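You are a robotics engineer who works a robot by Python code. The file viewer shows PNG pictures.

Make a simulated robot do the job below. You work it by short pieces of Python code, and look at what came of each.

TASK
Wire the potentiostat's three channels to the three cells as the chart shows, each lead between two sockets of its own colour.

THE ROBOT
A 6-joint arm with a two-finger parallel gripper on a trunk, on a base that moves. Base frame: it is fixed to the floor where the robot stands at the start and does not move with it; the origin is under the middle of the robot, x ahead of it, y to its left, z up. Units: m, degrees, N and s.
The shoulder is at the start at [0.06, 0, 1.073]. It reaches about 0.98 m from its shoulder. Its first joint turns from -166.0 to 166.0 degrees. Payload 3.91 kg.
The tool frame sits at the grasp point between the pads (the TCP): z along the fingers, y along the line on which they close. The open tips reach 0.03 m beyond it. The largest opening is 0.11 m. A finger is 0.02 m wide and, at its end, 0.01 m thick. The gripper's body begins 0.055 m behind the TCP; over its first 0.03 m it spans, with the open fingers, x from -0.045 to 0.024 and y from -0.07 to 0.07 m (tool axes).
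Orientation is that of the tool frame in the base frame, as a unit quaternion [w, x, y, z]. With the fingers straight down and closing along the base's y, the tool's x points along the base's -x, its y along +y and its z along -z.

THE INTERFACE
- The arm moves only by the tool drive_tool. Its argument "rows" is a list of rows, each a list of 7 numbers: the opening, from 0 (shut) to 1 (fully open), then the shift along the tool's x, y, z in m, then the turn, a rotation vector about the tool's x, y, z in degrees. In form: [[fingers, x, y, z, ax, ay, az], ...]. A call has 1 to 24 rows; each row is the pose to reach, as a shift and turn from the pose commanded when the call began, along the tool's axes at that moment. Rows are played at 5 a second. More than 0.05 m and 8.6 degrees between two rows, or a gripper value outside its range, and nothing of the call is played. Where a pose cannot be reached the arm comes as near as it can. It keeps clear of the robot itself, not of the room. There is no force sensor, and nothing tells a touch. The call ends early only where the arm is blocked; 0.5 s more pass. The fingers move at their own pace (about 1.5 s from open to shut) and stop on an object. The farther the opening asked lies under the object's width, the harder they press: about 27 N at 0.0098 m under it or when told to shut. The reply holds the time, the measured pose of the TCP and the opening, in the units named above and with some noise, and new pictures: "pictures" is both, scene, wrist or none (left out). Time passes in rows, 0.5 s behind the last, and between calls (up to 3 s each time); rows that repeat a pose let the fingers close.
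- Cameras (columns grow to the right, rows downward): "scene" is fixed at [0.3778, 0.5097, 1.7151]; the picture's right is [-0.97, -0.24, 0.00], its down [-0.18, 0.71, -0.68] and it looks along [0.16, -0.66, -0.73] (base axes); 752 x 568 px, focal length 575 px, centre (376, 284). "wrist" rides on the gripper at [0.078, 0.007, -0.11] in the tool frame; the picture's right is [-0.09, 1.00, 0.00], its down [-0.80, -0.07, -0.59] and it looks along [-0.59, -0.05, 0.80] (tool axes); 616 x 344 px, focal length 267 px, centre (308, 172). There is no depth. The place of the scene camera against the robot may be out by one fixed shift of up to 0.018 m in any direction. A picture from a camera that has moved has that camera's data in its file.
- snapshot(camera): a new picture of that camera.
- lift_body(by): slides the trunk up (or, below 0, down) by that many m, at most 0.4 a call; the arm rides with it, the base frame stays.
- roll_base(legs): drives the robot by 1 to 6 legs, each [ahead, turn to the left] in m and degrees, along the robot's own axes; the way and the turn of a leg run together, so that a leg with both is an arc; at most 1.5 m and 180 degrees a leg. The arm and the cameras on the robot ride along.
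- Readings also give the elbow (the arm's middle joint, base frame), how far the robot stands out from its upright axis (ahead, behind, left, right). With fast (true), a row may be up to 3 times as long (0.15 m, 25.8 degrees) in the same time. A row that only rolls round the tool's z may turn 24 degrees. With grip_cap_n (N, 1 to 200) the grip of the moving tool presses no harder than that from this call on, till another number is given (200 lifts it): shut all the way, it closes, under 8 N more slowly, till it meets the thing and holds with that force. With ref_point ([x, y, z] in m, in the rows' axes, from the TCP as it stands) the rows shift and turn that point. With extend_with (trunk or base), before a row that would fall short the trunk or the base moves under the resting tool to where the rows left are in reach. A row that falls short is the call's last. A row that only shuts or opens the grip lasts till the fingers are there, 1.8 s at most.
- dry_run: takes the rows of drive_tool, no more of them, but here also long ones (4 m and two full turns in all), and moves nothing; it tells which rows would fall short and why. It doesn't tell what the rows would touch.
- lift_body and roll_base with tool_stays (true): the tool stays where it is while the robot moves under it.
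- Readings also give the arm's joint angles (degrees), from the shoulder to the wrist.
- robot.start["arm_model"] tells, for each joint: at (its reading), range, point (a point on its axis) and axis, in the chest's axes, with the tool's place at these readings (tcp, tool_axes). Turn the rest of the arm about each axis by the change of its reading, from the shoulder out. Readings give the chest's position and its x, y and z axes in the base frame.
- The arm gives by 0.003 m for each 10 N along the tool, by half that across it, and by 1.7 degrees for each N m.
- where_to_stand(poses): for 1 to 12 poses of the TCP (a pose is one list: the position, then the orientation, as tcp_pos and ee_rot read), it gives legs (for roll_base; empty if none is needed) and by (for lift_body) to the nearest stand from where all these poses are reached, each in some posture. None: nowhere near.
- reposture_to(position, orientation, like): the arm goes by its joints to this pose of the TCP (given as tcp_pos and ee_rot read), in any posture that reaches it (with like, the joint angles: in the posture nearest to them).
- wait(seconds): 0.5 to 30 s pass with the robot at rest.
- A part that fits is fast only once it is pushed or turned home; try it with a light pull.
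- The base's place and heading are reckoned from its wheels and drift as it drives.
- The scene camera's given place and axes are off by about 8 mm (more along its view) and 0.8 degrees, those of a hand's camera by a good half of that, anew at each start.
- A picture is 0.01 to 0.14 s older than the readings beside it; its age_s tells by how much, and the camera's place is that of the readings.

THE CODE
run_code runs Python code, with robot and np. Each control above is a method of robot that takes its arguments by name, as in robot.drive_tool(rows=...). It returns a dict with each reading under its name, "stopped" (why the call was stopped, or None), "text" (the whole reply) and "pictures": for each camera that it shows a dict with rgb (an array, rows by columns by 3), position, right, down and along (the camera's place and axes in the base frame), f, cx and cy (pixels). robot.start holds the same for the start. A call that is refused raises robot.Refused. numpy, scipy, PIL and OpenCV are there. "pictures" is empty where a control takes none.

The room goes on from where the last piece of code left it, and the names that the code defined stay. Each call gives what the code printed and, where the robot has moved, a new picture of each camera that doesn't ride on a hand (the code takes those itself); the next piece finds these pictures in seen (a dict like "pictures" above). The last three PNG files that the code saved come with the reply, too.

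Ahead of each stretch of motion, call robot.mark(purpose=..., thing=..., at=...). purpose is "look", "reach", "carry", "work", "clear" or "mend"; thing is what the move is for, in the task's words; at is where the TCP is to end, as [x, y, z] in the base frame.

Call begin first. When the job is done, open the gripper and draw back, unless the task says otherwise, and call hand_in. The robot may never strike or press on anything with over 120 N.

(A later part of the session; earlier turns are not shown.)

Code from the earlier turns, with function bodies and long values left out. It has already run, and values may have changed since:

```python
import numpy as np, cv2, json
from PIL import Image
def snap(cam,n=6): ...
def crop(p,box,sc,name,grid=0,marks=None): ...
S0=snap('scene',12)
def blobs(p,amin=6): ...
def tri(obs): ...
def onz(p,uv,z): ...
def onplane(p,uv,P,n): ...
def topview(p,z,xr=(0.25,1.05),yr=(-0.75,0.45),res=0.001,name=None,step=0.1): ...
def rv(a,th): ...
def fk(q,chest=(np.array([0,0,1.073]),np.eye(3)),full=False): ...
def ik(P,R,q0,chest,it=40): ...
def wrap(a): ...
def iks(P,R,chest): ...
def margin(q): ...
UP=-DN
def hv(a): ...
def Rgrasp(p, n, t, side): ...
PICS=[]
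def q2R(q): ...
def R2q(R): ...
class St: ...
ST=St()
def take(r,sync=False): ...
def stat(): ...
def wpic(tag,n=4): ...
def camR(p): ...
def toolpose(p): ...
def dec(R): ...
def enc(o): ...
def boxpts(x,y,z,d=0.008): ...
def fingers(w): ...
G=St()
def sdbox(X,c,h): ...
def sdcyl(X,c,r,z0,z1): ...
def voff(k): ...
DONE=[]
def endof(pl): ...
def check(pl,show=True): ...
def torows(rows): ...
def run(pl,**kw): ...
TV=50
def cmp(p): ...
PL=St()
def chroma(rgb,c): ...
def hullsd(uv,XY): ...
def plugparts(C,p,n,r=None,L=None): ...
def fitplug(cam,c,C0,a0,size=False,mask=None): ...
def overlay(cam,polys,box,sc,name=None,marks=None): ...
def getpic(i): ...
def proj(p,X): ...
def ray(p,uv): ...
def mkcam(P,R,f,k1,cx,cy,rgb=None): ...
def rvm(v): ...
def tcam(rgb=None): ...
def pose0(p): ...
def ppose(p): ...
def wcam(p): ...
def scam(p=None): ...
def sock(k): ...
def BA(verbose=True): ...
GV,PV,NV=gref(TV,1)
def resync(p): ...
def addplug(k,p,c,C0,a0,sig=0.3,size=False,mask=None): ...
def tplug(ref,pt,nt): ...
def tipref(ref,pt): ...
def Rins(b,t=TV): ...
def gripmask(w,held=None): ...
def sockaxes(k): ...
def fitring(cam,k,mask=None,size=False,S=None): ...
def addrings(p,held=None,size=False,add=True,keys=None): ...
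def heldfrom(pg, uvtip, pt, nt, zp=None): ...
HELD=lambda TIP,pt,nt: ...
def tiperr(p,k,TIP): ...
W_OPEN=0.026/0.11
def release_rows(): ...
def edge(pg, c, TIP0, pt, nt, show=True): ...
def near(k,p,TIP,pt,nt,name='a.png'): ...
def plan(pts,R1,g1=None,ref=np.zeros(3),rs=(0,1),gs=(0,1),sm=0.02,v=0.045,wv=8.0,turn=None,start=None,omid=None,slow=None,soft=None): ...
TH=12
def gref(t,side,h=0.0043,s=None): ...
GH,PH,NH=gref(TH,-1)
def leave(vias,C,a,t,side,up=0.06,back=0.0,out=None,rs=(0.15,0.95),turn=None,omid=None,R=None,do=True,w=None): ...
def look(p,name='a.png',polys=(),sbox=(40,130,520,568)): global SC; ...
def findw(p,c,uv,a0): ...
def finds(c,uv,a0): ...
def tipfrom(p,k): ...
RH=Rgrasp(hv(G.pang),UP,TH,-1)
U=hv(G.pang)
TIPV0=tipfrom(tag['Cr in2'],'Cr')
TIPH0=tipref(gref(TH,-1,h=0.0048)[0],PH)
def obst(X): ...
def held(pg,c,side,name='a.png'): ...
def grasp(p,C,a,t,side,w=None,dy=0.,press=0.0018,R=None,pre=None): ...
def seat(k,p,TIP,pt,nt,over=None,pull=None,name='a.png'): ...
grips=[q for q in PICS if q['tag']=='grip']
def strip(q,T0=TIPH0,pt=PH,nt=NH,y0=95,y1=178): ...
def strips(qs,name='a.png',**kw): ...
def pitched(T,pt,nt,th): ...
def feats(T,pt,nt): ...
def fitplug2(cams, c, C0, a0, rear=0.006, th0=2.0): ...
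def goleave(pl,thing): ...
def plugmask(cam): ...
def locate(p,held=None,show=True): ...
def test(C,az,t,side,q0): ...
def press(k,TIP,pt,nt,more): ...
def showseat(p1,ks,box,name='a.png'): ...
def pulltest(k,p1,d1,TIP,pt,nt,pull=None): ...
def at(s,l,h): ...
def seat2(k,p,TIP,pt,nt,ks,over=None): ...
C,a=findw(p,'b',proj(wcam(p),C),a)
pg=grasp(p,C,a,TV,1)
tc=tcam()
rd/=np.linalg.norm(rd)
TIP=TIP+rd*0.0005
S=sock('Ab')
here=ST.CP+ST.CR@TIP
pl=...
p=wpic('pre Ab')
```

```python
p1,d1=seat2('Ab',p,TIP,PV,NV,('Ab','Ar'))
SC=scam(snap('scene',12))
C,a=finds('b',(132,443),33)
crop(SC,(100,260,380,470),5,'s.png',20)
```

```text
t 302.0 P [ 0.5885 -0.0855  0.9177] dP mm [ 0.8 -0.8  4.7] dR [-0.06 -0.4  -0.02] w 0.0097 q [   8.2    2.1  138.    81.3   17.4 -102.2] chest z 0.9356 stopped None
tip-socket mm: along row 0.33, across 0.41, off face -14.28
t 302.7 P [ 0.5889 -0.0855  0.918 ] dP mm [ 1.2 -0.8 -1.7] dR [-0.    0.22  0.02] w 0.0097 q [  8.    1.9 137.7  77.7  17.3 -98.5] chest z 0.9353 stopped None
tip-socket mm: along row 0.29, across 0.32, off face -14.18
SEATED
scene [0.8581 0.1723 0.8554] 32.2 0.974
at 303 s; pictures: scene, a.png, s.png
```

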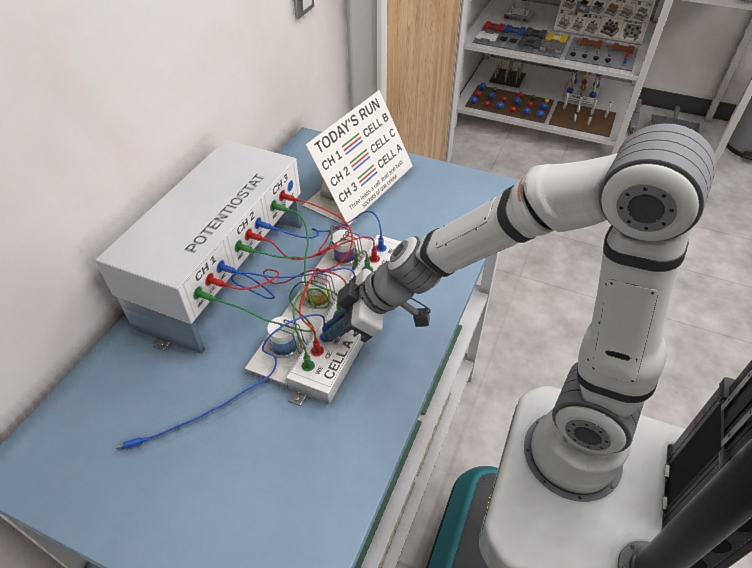

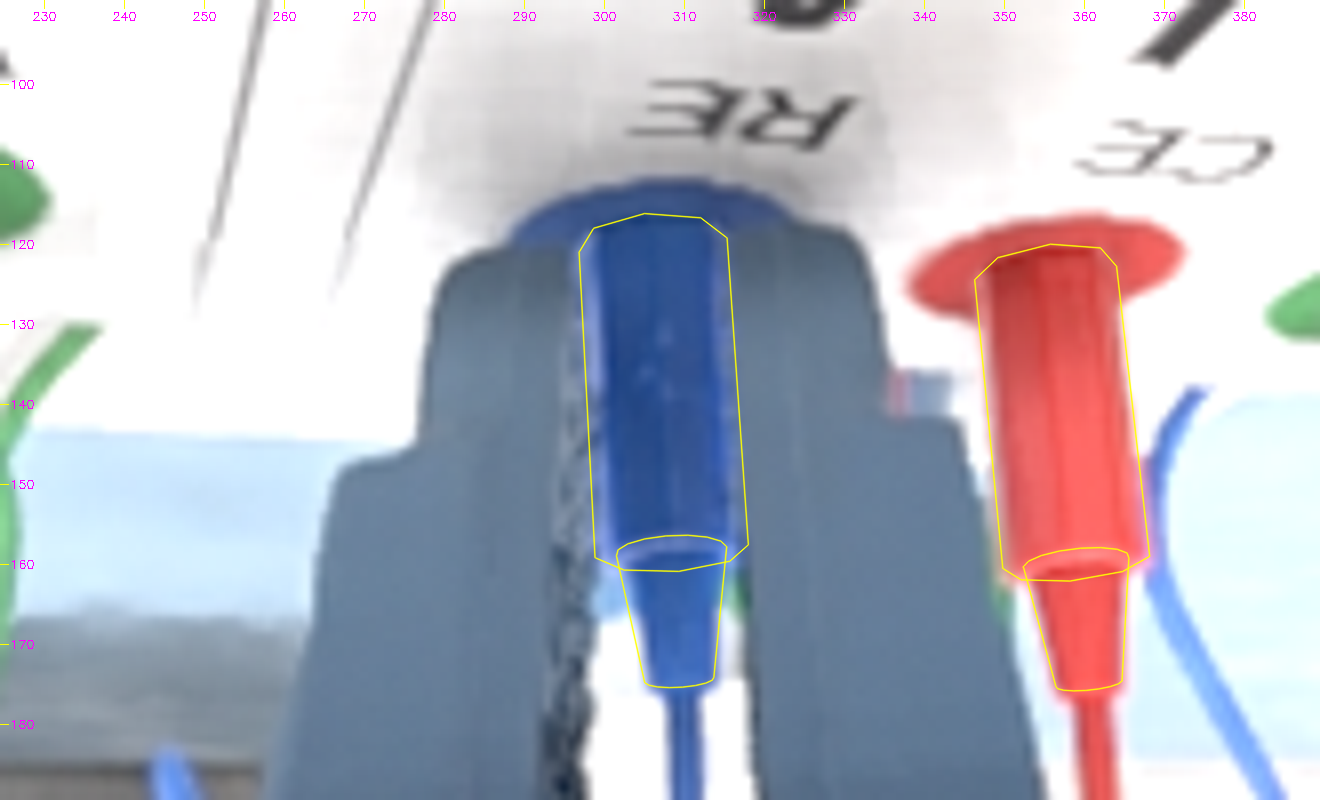

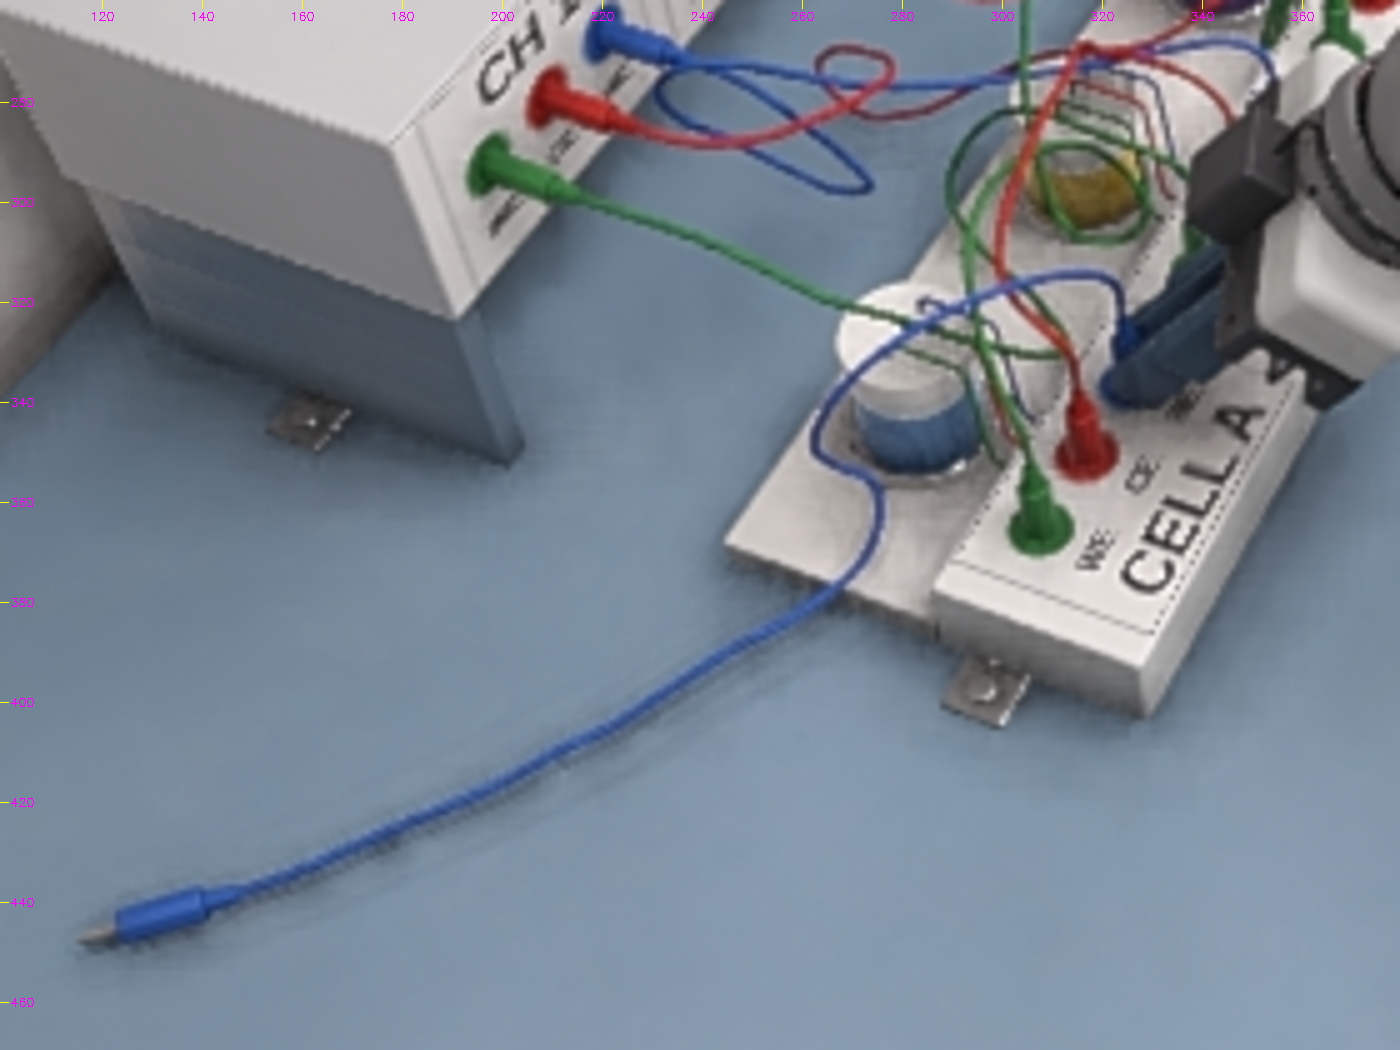

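```python
pl=leave([np.array([0.565,0.02,1.0]),np.array([0.70,0.12,0.98])],C,a,TH,-1,up=0.045,back=0.005,w=0.026,rs=(0.15,0.95))
print(np.round(pl['Q']).astype(int)[::2])
assert pl['m']>3
p=goleave(pl,'last blue lead second plug')
C,a=findw(p,'b',proj(wcam(p),C),a)
look(p,'a.png',plugparts(C,hv(a),UP)[:1])
```

```text
rows 14 turn 0 margin 9 err 0.0000 min|j6| 19 dq [8, 8, 11, 16, 5, 21] qend [-22, 45, 60, 4, 63, -20] close: {'f:panel': 20, 'f:plugs': 9}
[[  9  -1 138  70  19 -91]
 [  8 -12 138  44  24 -64]
 [ -9 -14 132  14  28 -25]
 [-17  -2 119   5  35 -14]
 [-21  12 103   3  44 -14]
 [-22  26  86   4  52 -18]
 [-22  41  66   4  62 -21]]
t 304.4 P [ 0.5464 -0.0705  0.9881] dP mm [ 1.2  1.  -1.2] dR [ 0.13  0.11 -0.27] w 0.0258 q [  7.7 -11.8 137.9  44.1  24.1 -63.1] chest z 0.9363 stopped None
t 307.0 P [0.8497 0.1639 0.9254] dP mm [ 1.7 -2.1 -2. ] dR [-0.16  0.13  0.01] w 0.0258 q [-22.2  45.5  59.9   4.3  63.4 -20.6] chest z 0.9363 stopped None
wrist [0.8585 0.1725 0.8554] 32.7 0.973
at 307 s; pictures: scene, a.png, s.png
```

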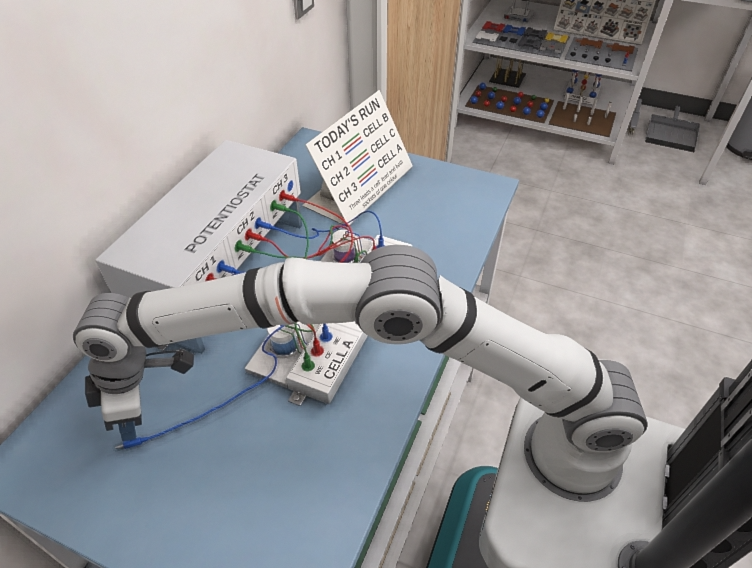

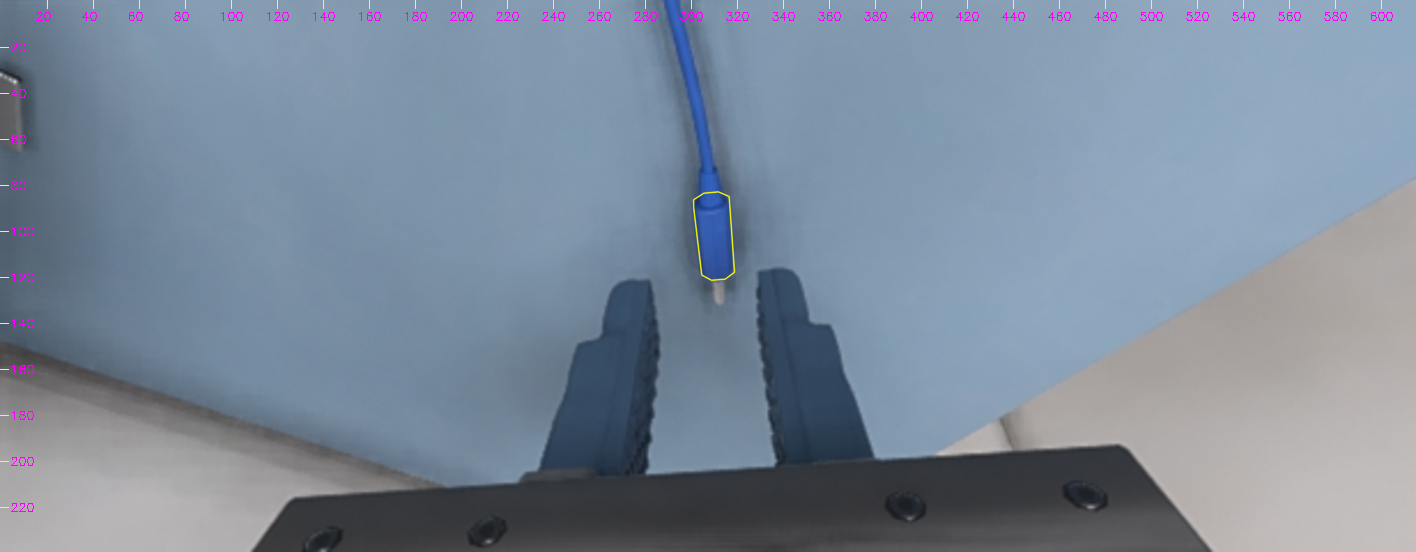

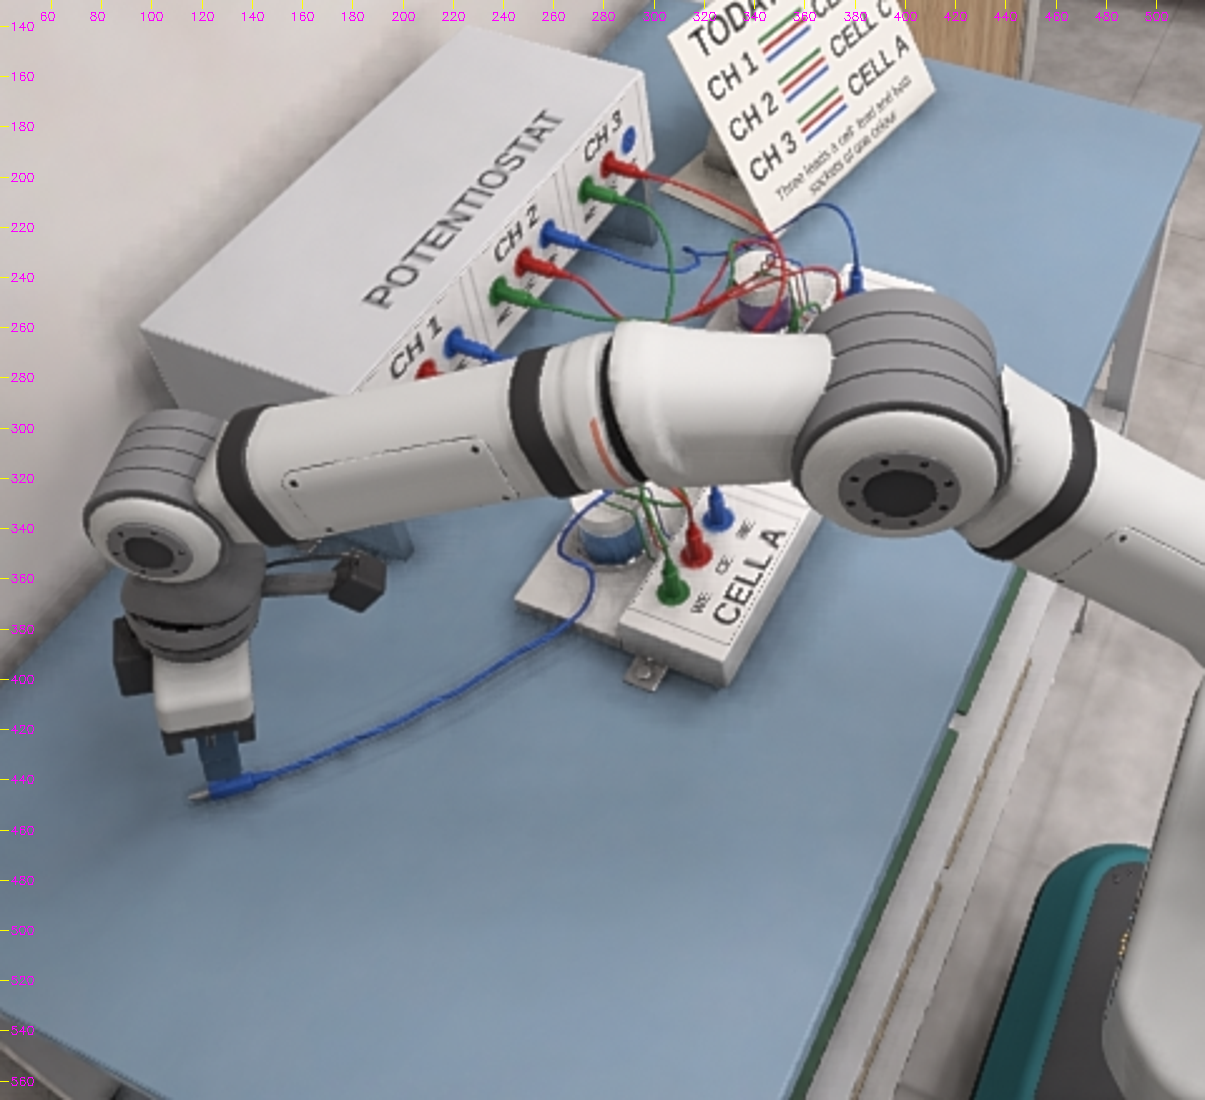

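```python
pg=grasp(p,C,a,TH,-1,press=0.0026)
TIP=held(pg,'b',-1)
strips([grips[1],grips[2],pg],'b.png')
```

```text
rows 1 turn 0 margin 55 err 0.0000 min|j6| 60 dq [1, 2, 1, 0, 3, 0] qend [-23, 47, 61, 4, 60, -21] close: {'f:table': 19}
rows 3 turn 0 margin 55 err 0.0000 min|j6| 58 dq [0, 0, 1, 0, 1, 0] qend [-23, 48, 63, 5, 58, -21] close: {'f:table': -1}
t 308.7 P [0.8533 0.1695 0.8805] dP mm [ 2.1 -1.6 -0.2] dR [-0.1   0.12  0.16] w 0.01 q [-22.7  48.2  62.    4.5  58.6 -21. ] chest z 0.9346 stopped None
corner height over table mm -1.5
axial shift mm -0.2 w 0.01
at 309 s; pictures: scene, a.png, b.png
```

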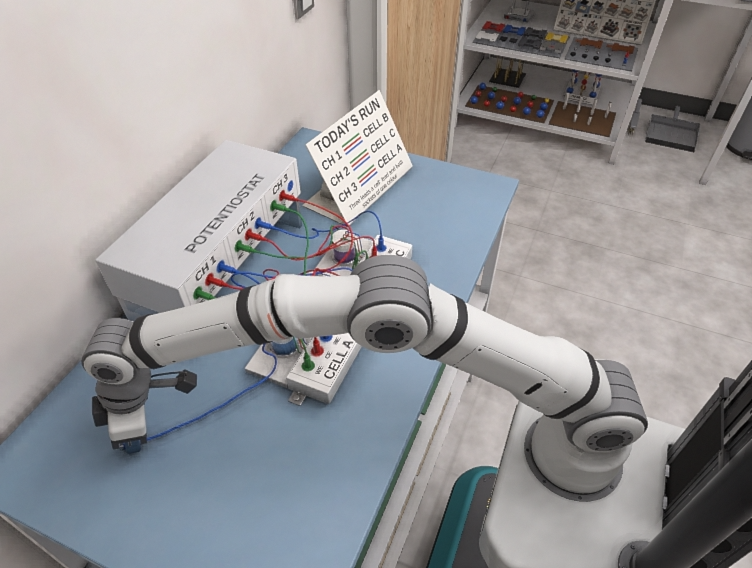

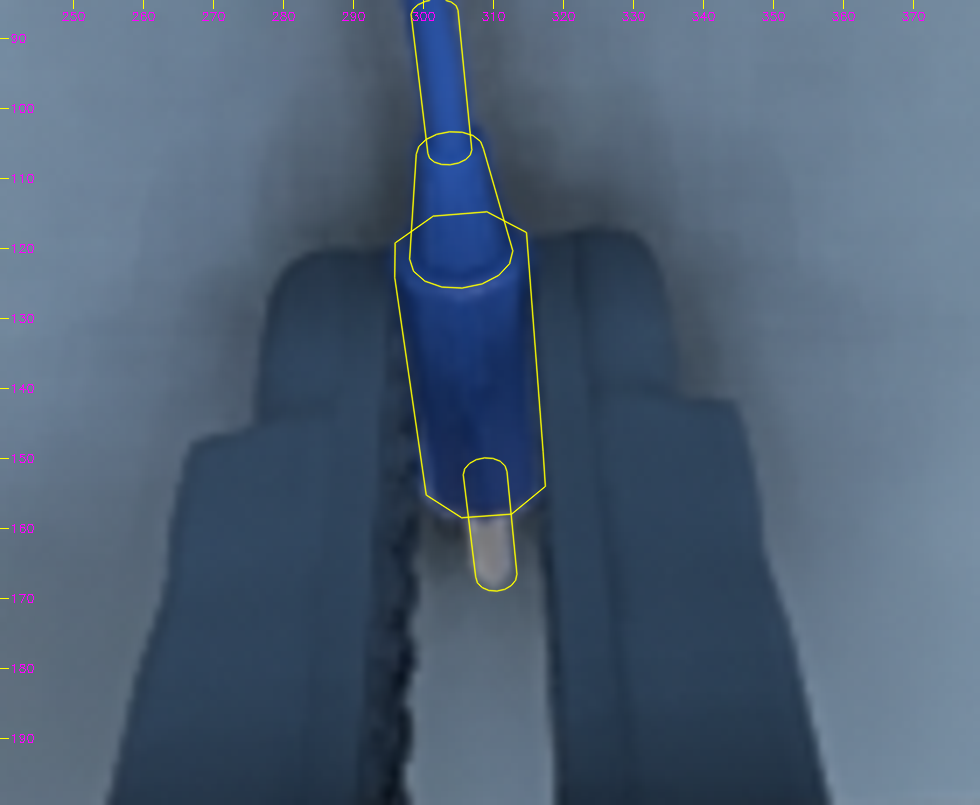

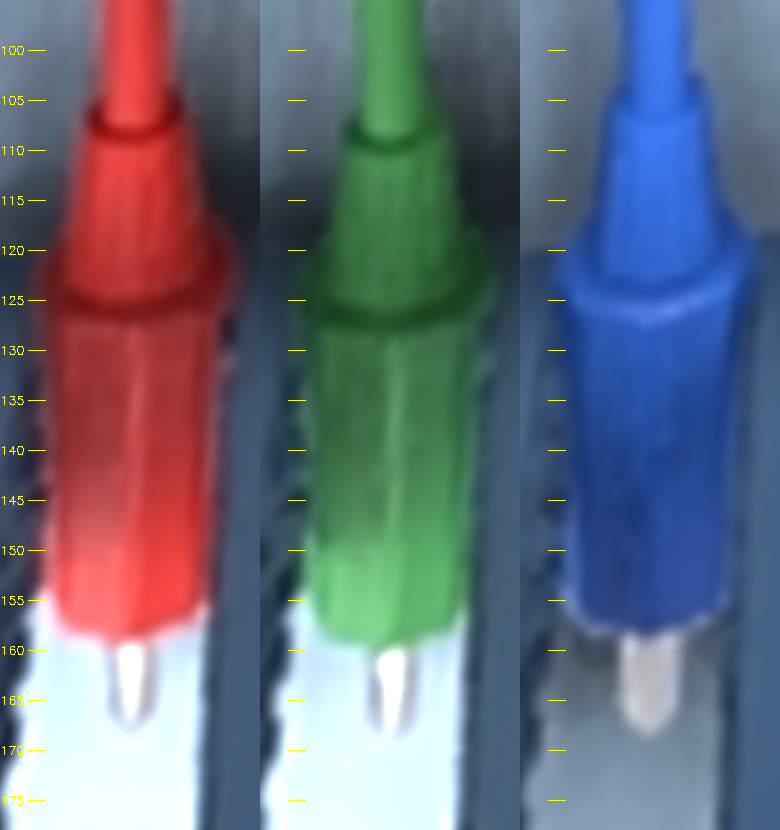

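```python
S=sock('3b');here=ST.CP+ST.CR@TIP;print(S,here)
pl=plan([here+UP*0.09-hv(a)*0.02,np.array([0.80,0.06,1.15]),np.array([0.78,-0.10,1.215]),np.array([0.77,-0.26,1.16]),S-U*0.025+UP*0.07,S-U*0.033+UP*0.01,S-U*0.025,S-U*0.005],RH,ref=TIP,rs=(0.1,0.7),sm=0.018,slow=0.008,soft=0.015);res=check(pl)
print({k:round(v,3) for k,v in res.items() if 'chart' in k})
A0=sock('Ab')+UP*0.036
for r in pl['rows']: print(np.round(r[0]+r[1]@TIP,3),round(np.linalg.norm(r[0]+r[1]@(TIP-PH*0.05)-A0),3),end='; ')
```

```text
[ 0.7628 -0.3621  0.9847] [0.8792 0.189  0.8542]
rows 22 turn 0 margin 14 err 0.0000 min|j6| 60 dq [4, 3, 7, 1, 7, 4] qend [23, 34, 67, 5, 68, -24] close: {'f:table': 18, 'f:pot': 22, 'f:plugs': 19}
{'f:chart': np.float64(0.062), 'b:chart': np.float64(0.058), 'c:chart': np.float64(0.155)}
[0.876 0.187 0.873] 0.332; [0.87  0.183 0.905] 0.322; [0.861 0.174 0.947] 0.311; [0.85  0.155 0.985] 0.295; [0.839 0.133 1.023] 0.284; [0.827 0.112 1.06 ] 0.28; [0.816 0.09  1.098] 0.284; [0.804 0.067 1.135] 0.293; [0.796 0.031 1.162] 0.296; [ 0.791 -0.012  1.179] 0.297; [ 0.786 -0.055  1.197] 0.304; [ 0.781 -0.099  1.21 ] 0.314; [ 0.777 -0.143  1.2  ] 0.309; [ 0.775 -0.187  1.185] 0.305; [ 0.772 -0.23   1.17 ] 0.307; [ 0.767 -0.268  1.15 ] 0.309; [ 0.757 -0.298  1.119] 0.304; [ 0.748 -0.328  1.087] 0.304; [ 0.739 -0.353  1.052] 0.305; [ 0.734 -0.357  1.009] 0.291; [ 0.747 -0.359  0.988] 0.292; [ 0.758 -0.361  0.985] 0.296;
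at 309 s; pictures: none, as the robot has not moved
```

```python
robot.mark(purpose='carry',thing='last blue lead second plug to CH 3 RE socket',at=pl['rows'][-1][0].tolist())
run(pl);p=wpic('pre 3b');near('3b',p,TIP,PH,NH)
```

```text
t 313.7 P [ 0.7249 -0.3556  1.0097] dP mm [-0.2 -0.2 -1.5] dR [ 0.06  0.36 -0.07] w 0.0099 q [ 23.3  34.3  66.1   4.6  68.8 -23.3] chest z 0.9322 stopped None
pre 3b d [ 0.1 -0.3  0.5  0.1 -0.   0.1] {'2g': [0.2, 0.0], '2r': [-0.1, -0.1], '2b': [-0.0, -0.0], '3g': [-0.1, 0.1]}
tip-socket mm: along row -0.27, across -0.75, off face 5.33
at 314 s; pictures: scene, a.png
```

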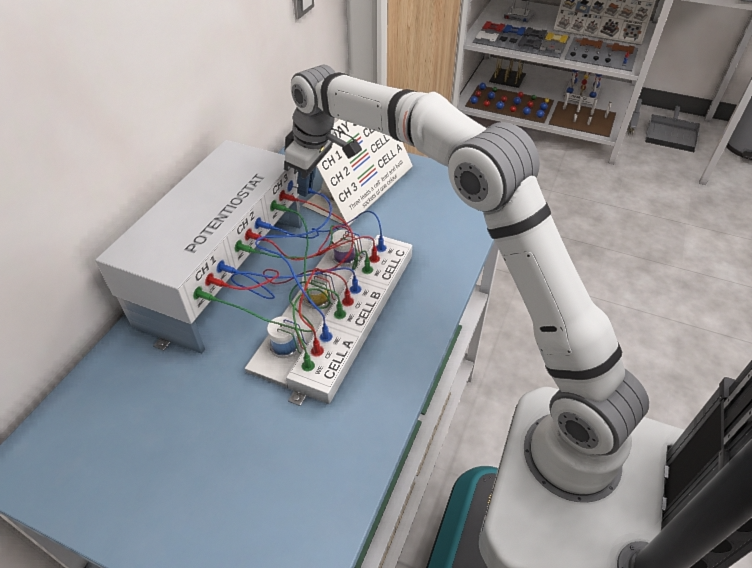

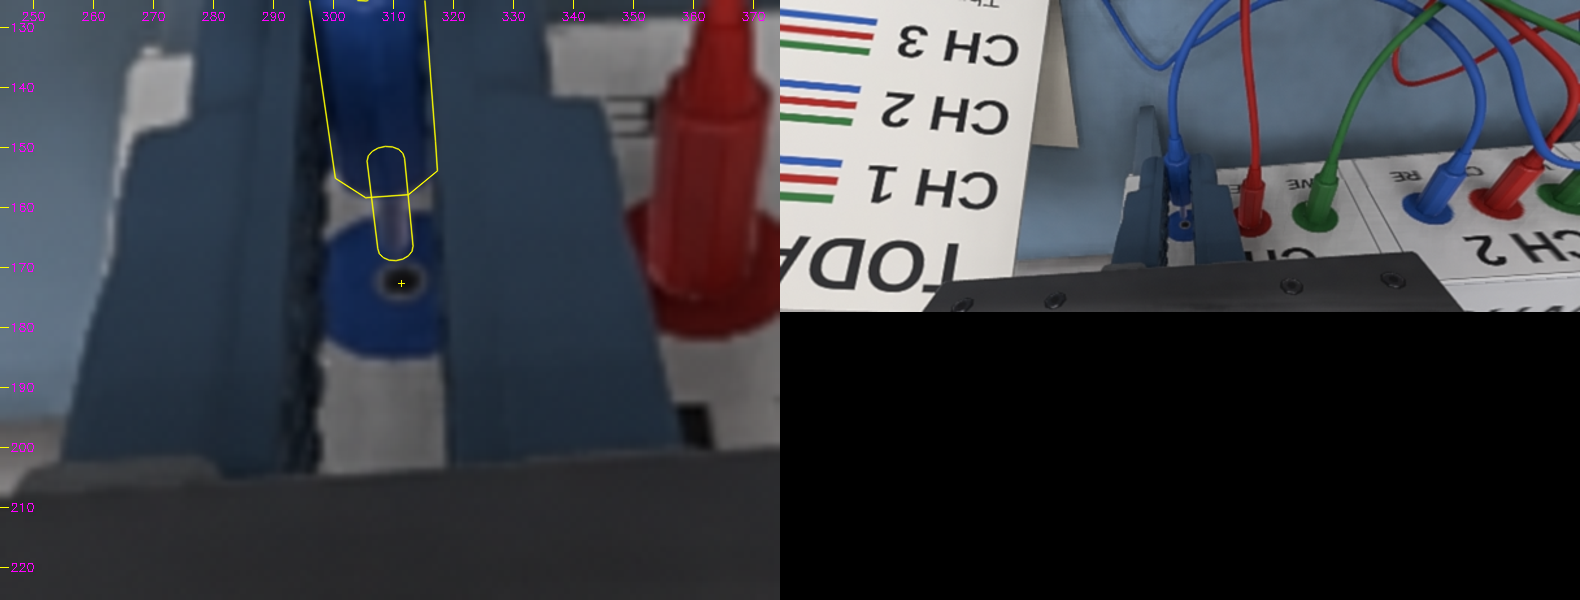

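```python
k='3b';resync(p);S=sock(k);e1,e2,n=sockaxes(k);R=ST.CR.copy();Rm=ppose(p)[1];h0=(ST.CP+Rm@TIP-S)@n;over=0.0045
robot.mark(purpose='work',thing=ST.thing+' into its socket',at=(S-n*0.014-R@TIP).tolist())
run([(S+n*h-Rm@TIP,R,0.0) for h in [(h0+0.001)/2,0.001,-0.002,-0.006,-0.010,-0.014,-0.014-over*0.7,-0.014-over]])
p1=wpic(k+' in');locate(p1,HELD(TIP,PH,NH));d1=tiperr(p1,k,TIP);dep=d1@n-1.2*(d1@e2);print('depth on the socket axis %.2f'%(dep*1e3))
if dep<-0.0134: p1=pulltest(k,p1,d1,TIP,PH,NH)
showseat(p1,('3b','3r','3g'),(270,85,460,185))
```

```text
t 315.5 P [ 0.743  -0.3589  1.0106] dP mm [-5.3  0.7 -0.7] dR [0.34 1.03 0.07] w 0.0099 q [ 22.5  38.4  59.2   4.4  72.5 -22.5] chest z 0.9318 stopped None
3b in d [-0.  -0.4  1.   0.1 -0.   0.1] {'2r': [0.1, -0.0], '2b': [0.1, -0.0], '3g': [0.0, 0.1], '3r': [-0.2, 0.1]}
tip-socket mm: along row -0.07, across 0.12, off face -13.36
depth on the socket axis -13.50
t 316.0 P [ 0.7427 -0.3587  1.0103] dP mm [ 0.5 -0.2 -1. ] dR [ 0.05  0.24 -0.07] w 0.0099 q [ 22.6  37.5  60.7   4.5  71.  -22.6] chest z 0.9322 stopped None
tip-socket mm: along row 0.02, across -0.15, off face -13.51
SEATED
at 316 s; pictures: scene, a.png
```

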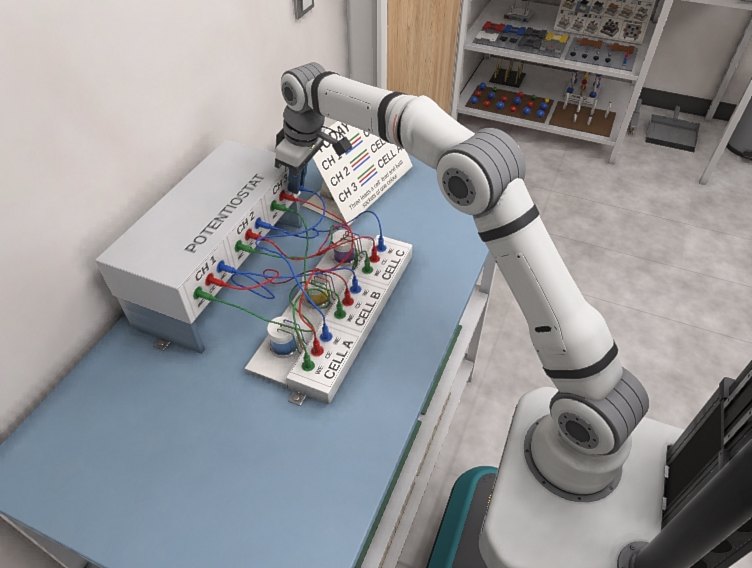

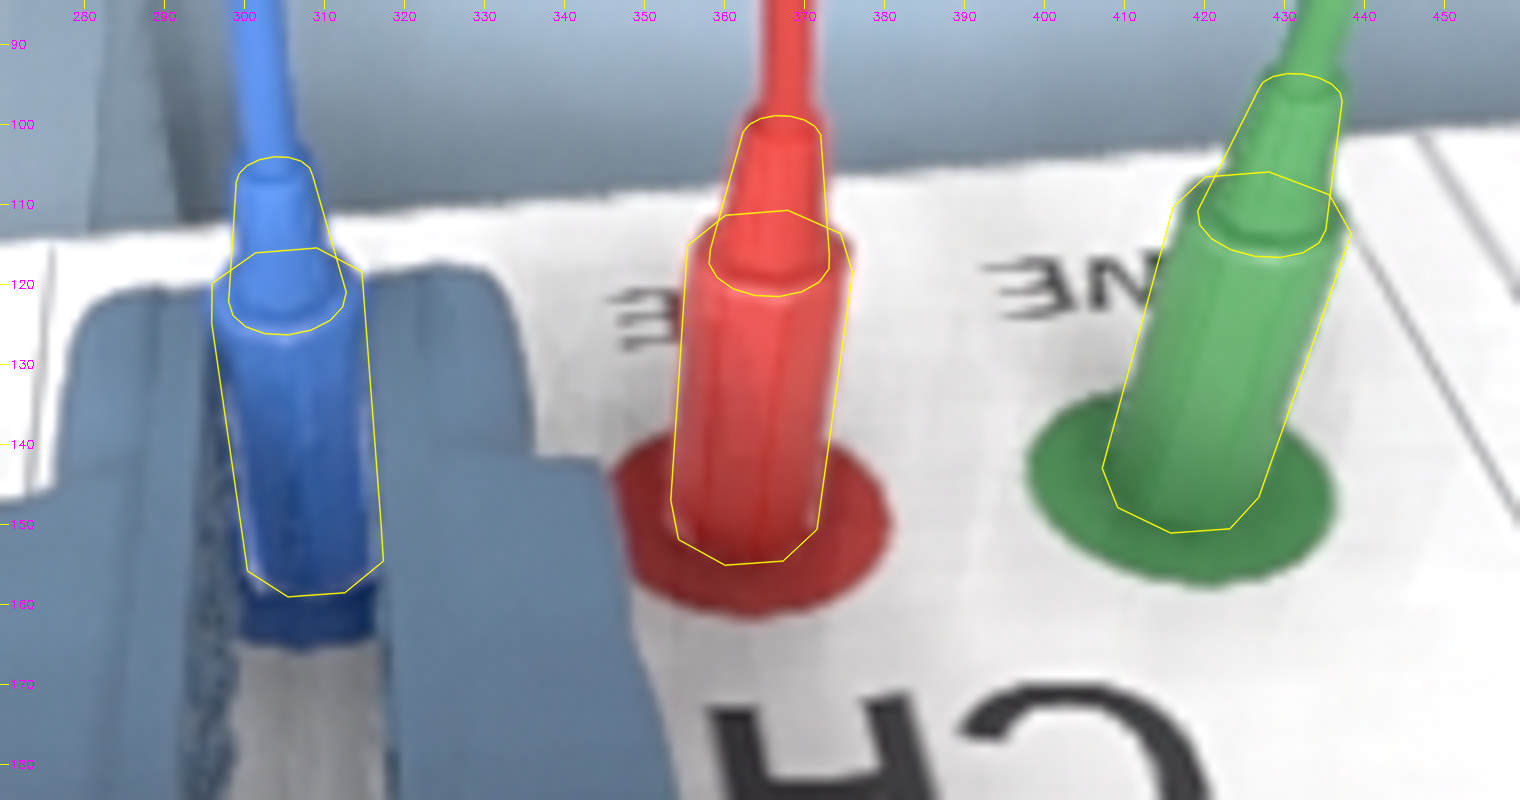

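```python
print(DONE,len(DONE))
def prof(q,T0,pt,y0,y1):
    tc=tcam();u0=proj(tc,T0);u1=proj(tc,T0-pt*0.05);ys=np.arange(y0,y1,0.1);xs=u0[0]+(ys-u0[1])*(u1[0]-u0[0])/(u1[1]-u0[1])
    mx=(xs[:,None]+np.linspace(-8,8,160)[None]).astype(np.float32);my=np.repeat(ys[:,None],160,1).astype(np.float32)
    return cv2.remap(q['rgb'].astype(np.float32),mx,my,cv2.INTER_CUBIC)
def sheet(ks,T0,pt,y0,y1,name):
    ims=[]
    for k in ks:
        q=[q for q in PICS if q['tag'] in (k+' pull',k+' in')]
        if not q: print('none',k);continue
        a_=np.clip(255*(np.clip(prof(q[-1],T0,pt,y0,y1),0,255)/150)**0.7,0,255).astype(np.uint8).copy()
        for y in range(y0+5,y1,5):
            cv2.line(a_,(0,(y-y0)*10),(14,(y-y0)*10),(255,255,0),1);cv2.putText(a_,str(y),(16,(y-y0)*10+4),0,0.35,(255,255,0),1)
        cv2.putText(a_,k,(100,20),0,0.7,(255,0,255),2);ims.append(a_)
    Image.fromarray(np.hstack(ims)).save(name)
sheet([k for k in DONE if k[0] in '123'],TIPH0,PH,100,175,'a.png')
sheet([k for k in DONE if k[0] in 'ABC'],TIPV0,PV,100,180,'b.png')
```

```text
['Cr', 'Cg', '2r', '2g', '2b', 'Cb', '1b', 'Bb', '1g', 'Bg', '1r', 'Br', 'Ag', '3g', 'Ar', '3r', 'Ab', '3b'] 18
at 316 s; pictures: a.png, b.png
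```

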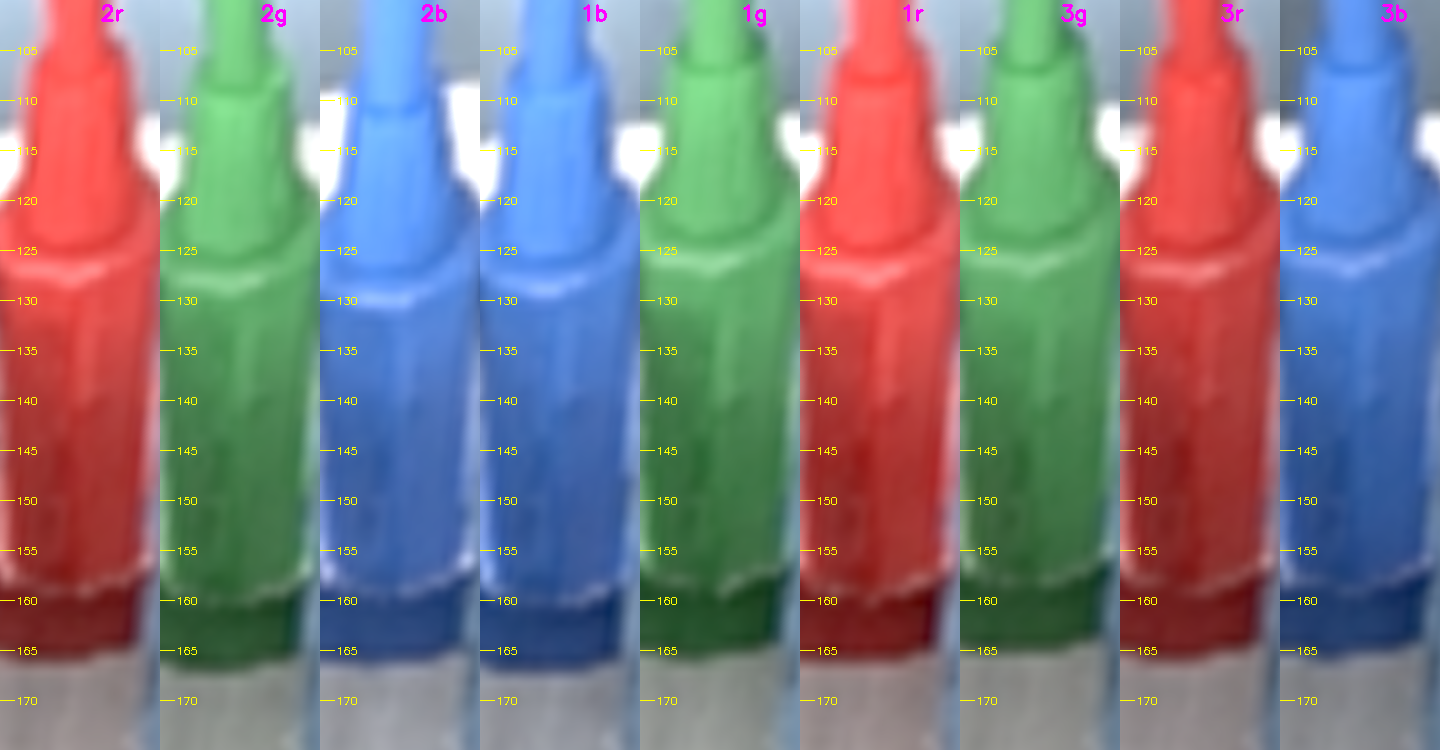

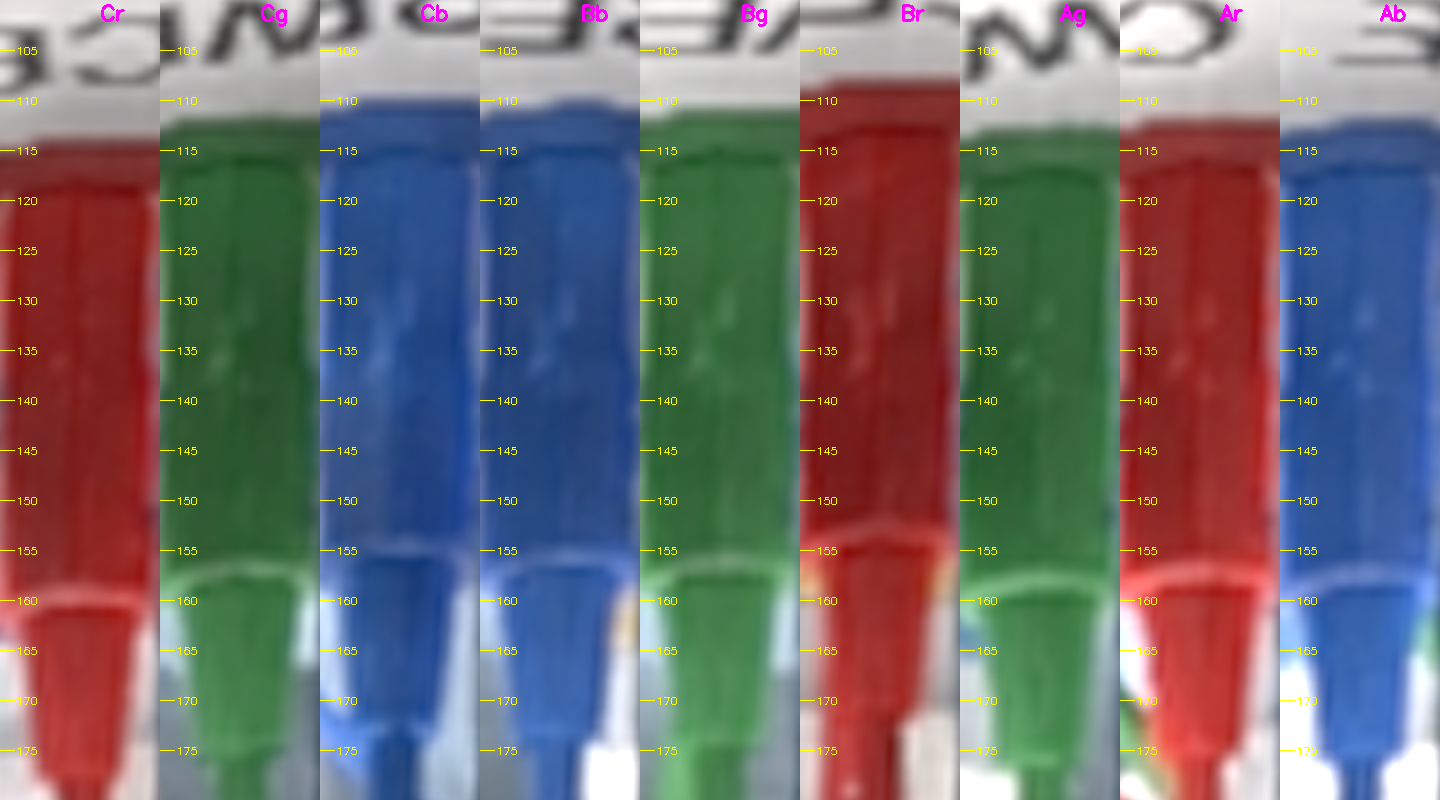

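```python
here=ST.CP.copy();E=np.array([0.52,-0.33,1.17])
pl=plan([here+UP*0.055-U*0.02,E],ST.CR.copy(),1.0,gs=(0.35,1.0),start=(ST.CP,ST.CR,W_OPEN,ST.q),sm=0.02,soft=0.015);check(pl)
for r in pl['rows']: print(np.round(r[0],3),round(r[2],2))
assert pl['m']>3
robot.mark(purpose='clear',thing='the wired leads',at=E.tolist())
run(release_rows()+pl['rows'])
p=wpic('final',10);SC=scam(snap('scene',16))
crop(SC,(170,120,430,400),5,'s.png')
crop(p,(0,0,616,240),2.6,'a.png')
```

```text
rows 8 turn 0 margin 34 err 0.0000 min|j6| 72 dq [3, 6, 6, 0, 3, 2] qend [34, 6, 83, 7, 81, -34] close: {'f:pot': 11, 'f:plugs': 9}
[ 0.736 -0.357  1.029] 0.24
[ 0.723 -0.355  1.056] 0.24
[ 0.691 -0.351  1.082] 0.24
[ 0.653 -0.346  1.102] 0.39
[ 0.615 -0.342  1.121] 0.56
[ 0.577 -0.337  1.141] 0.74
[ 0.539 -0.332  1.16 ] 0.91
[ 0.52 -0.33  1.17] 1.0
t 318.7 P [ 0.521  -0.3299  1.1704] dP mm [1.  0.1 0.4] dR [-0.3   0.04 -0.22] w 0.1092 q [ 34.6   6.   82.8   6.5  81.1 -33.9] chest z 0.9322 stopped None
at 319 s; pictures: scene, s.png, a.png
```

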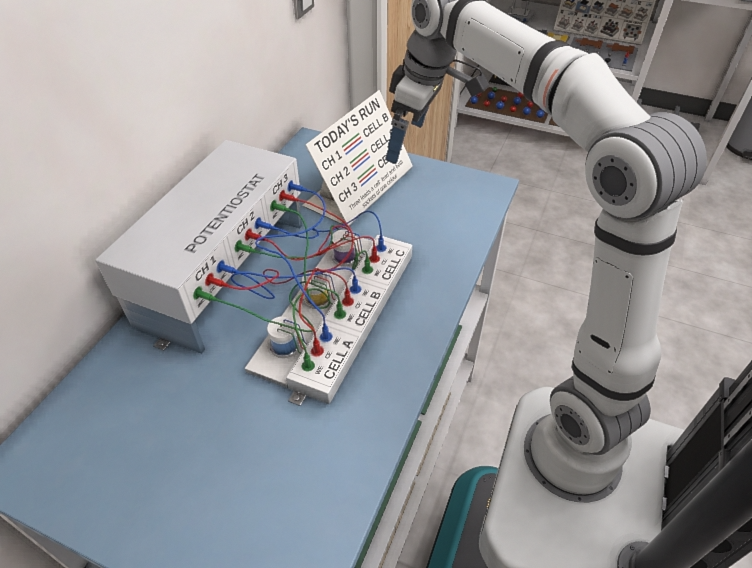

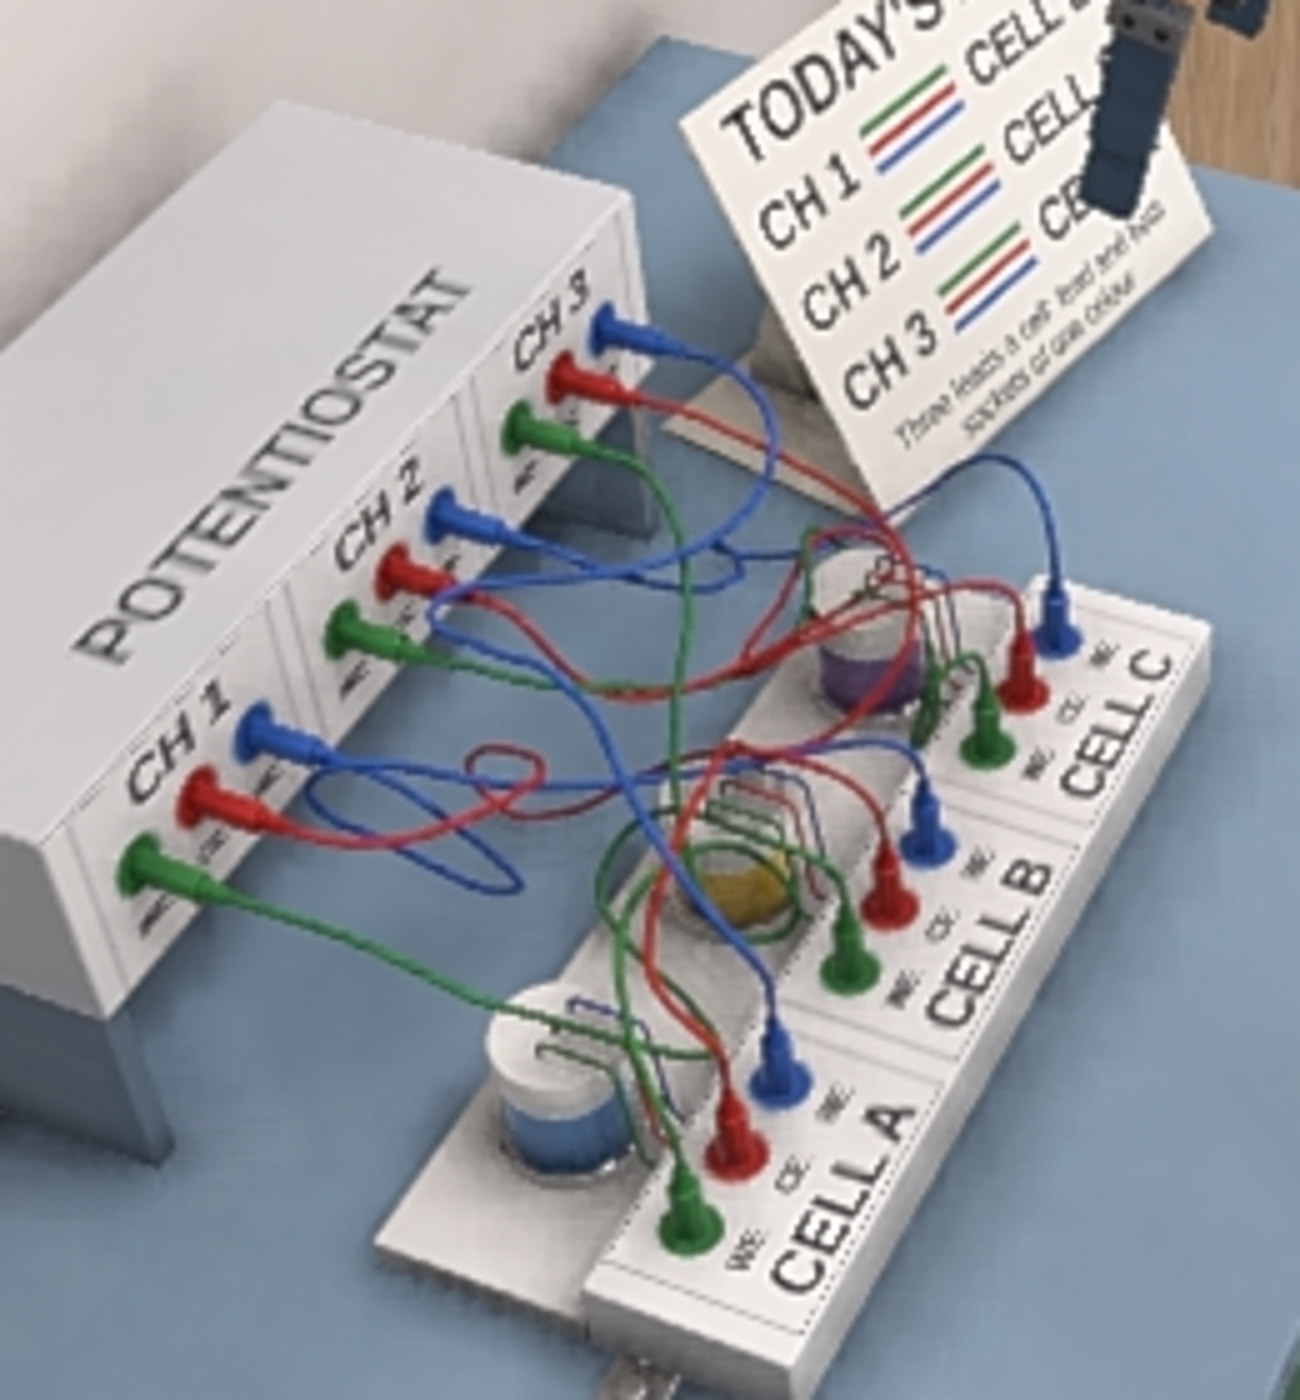

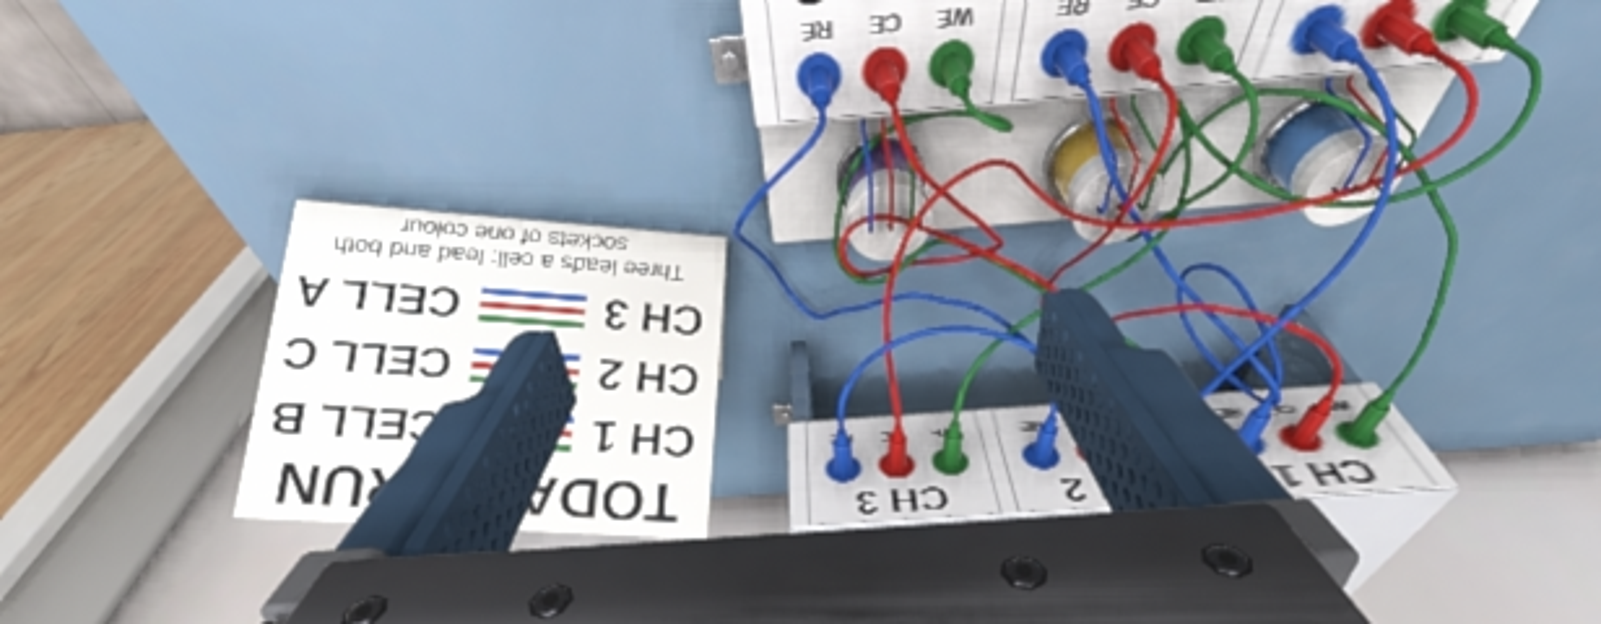

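```python
polys=[]
for k in DONE:
    e1,e2,n=sockaxes(k);polys+=plugparts(sock(k)+n*PL.L/2,-n,e2)[:2]
A=overlay(SC,polys,(185,175,320,310),6,None);B=overlay(SC,polys,(285,225,400,378),5.3,None)
h=min(A.shape[0],B.shape[0]);Image.fromarray(np.hstack([A[:h],B[:h]])).save('a.png')
Image.fromarray(np.hstack([crop(S0,(80,80,440,420),2.2,None),crop(SC,(80,80,440,420),2.2,None)])).save('b.png')
```

```text
at 319 s; pictures: a.png, b.png
```

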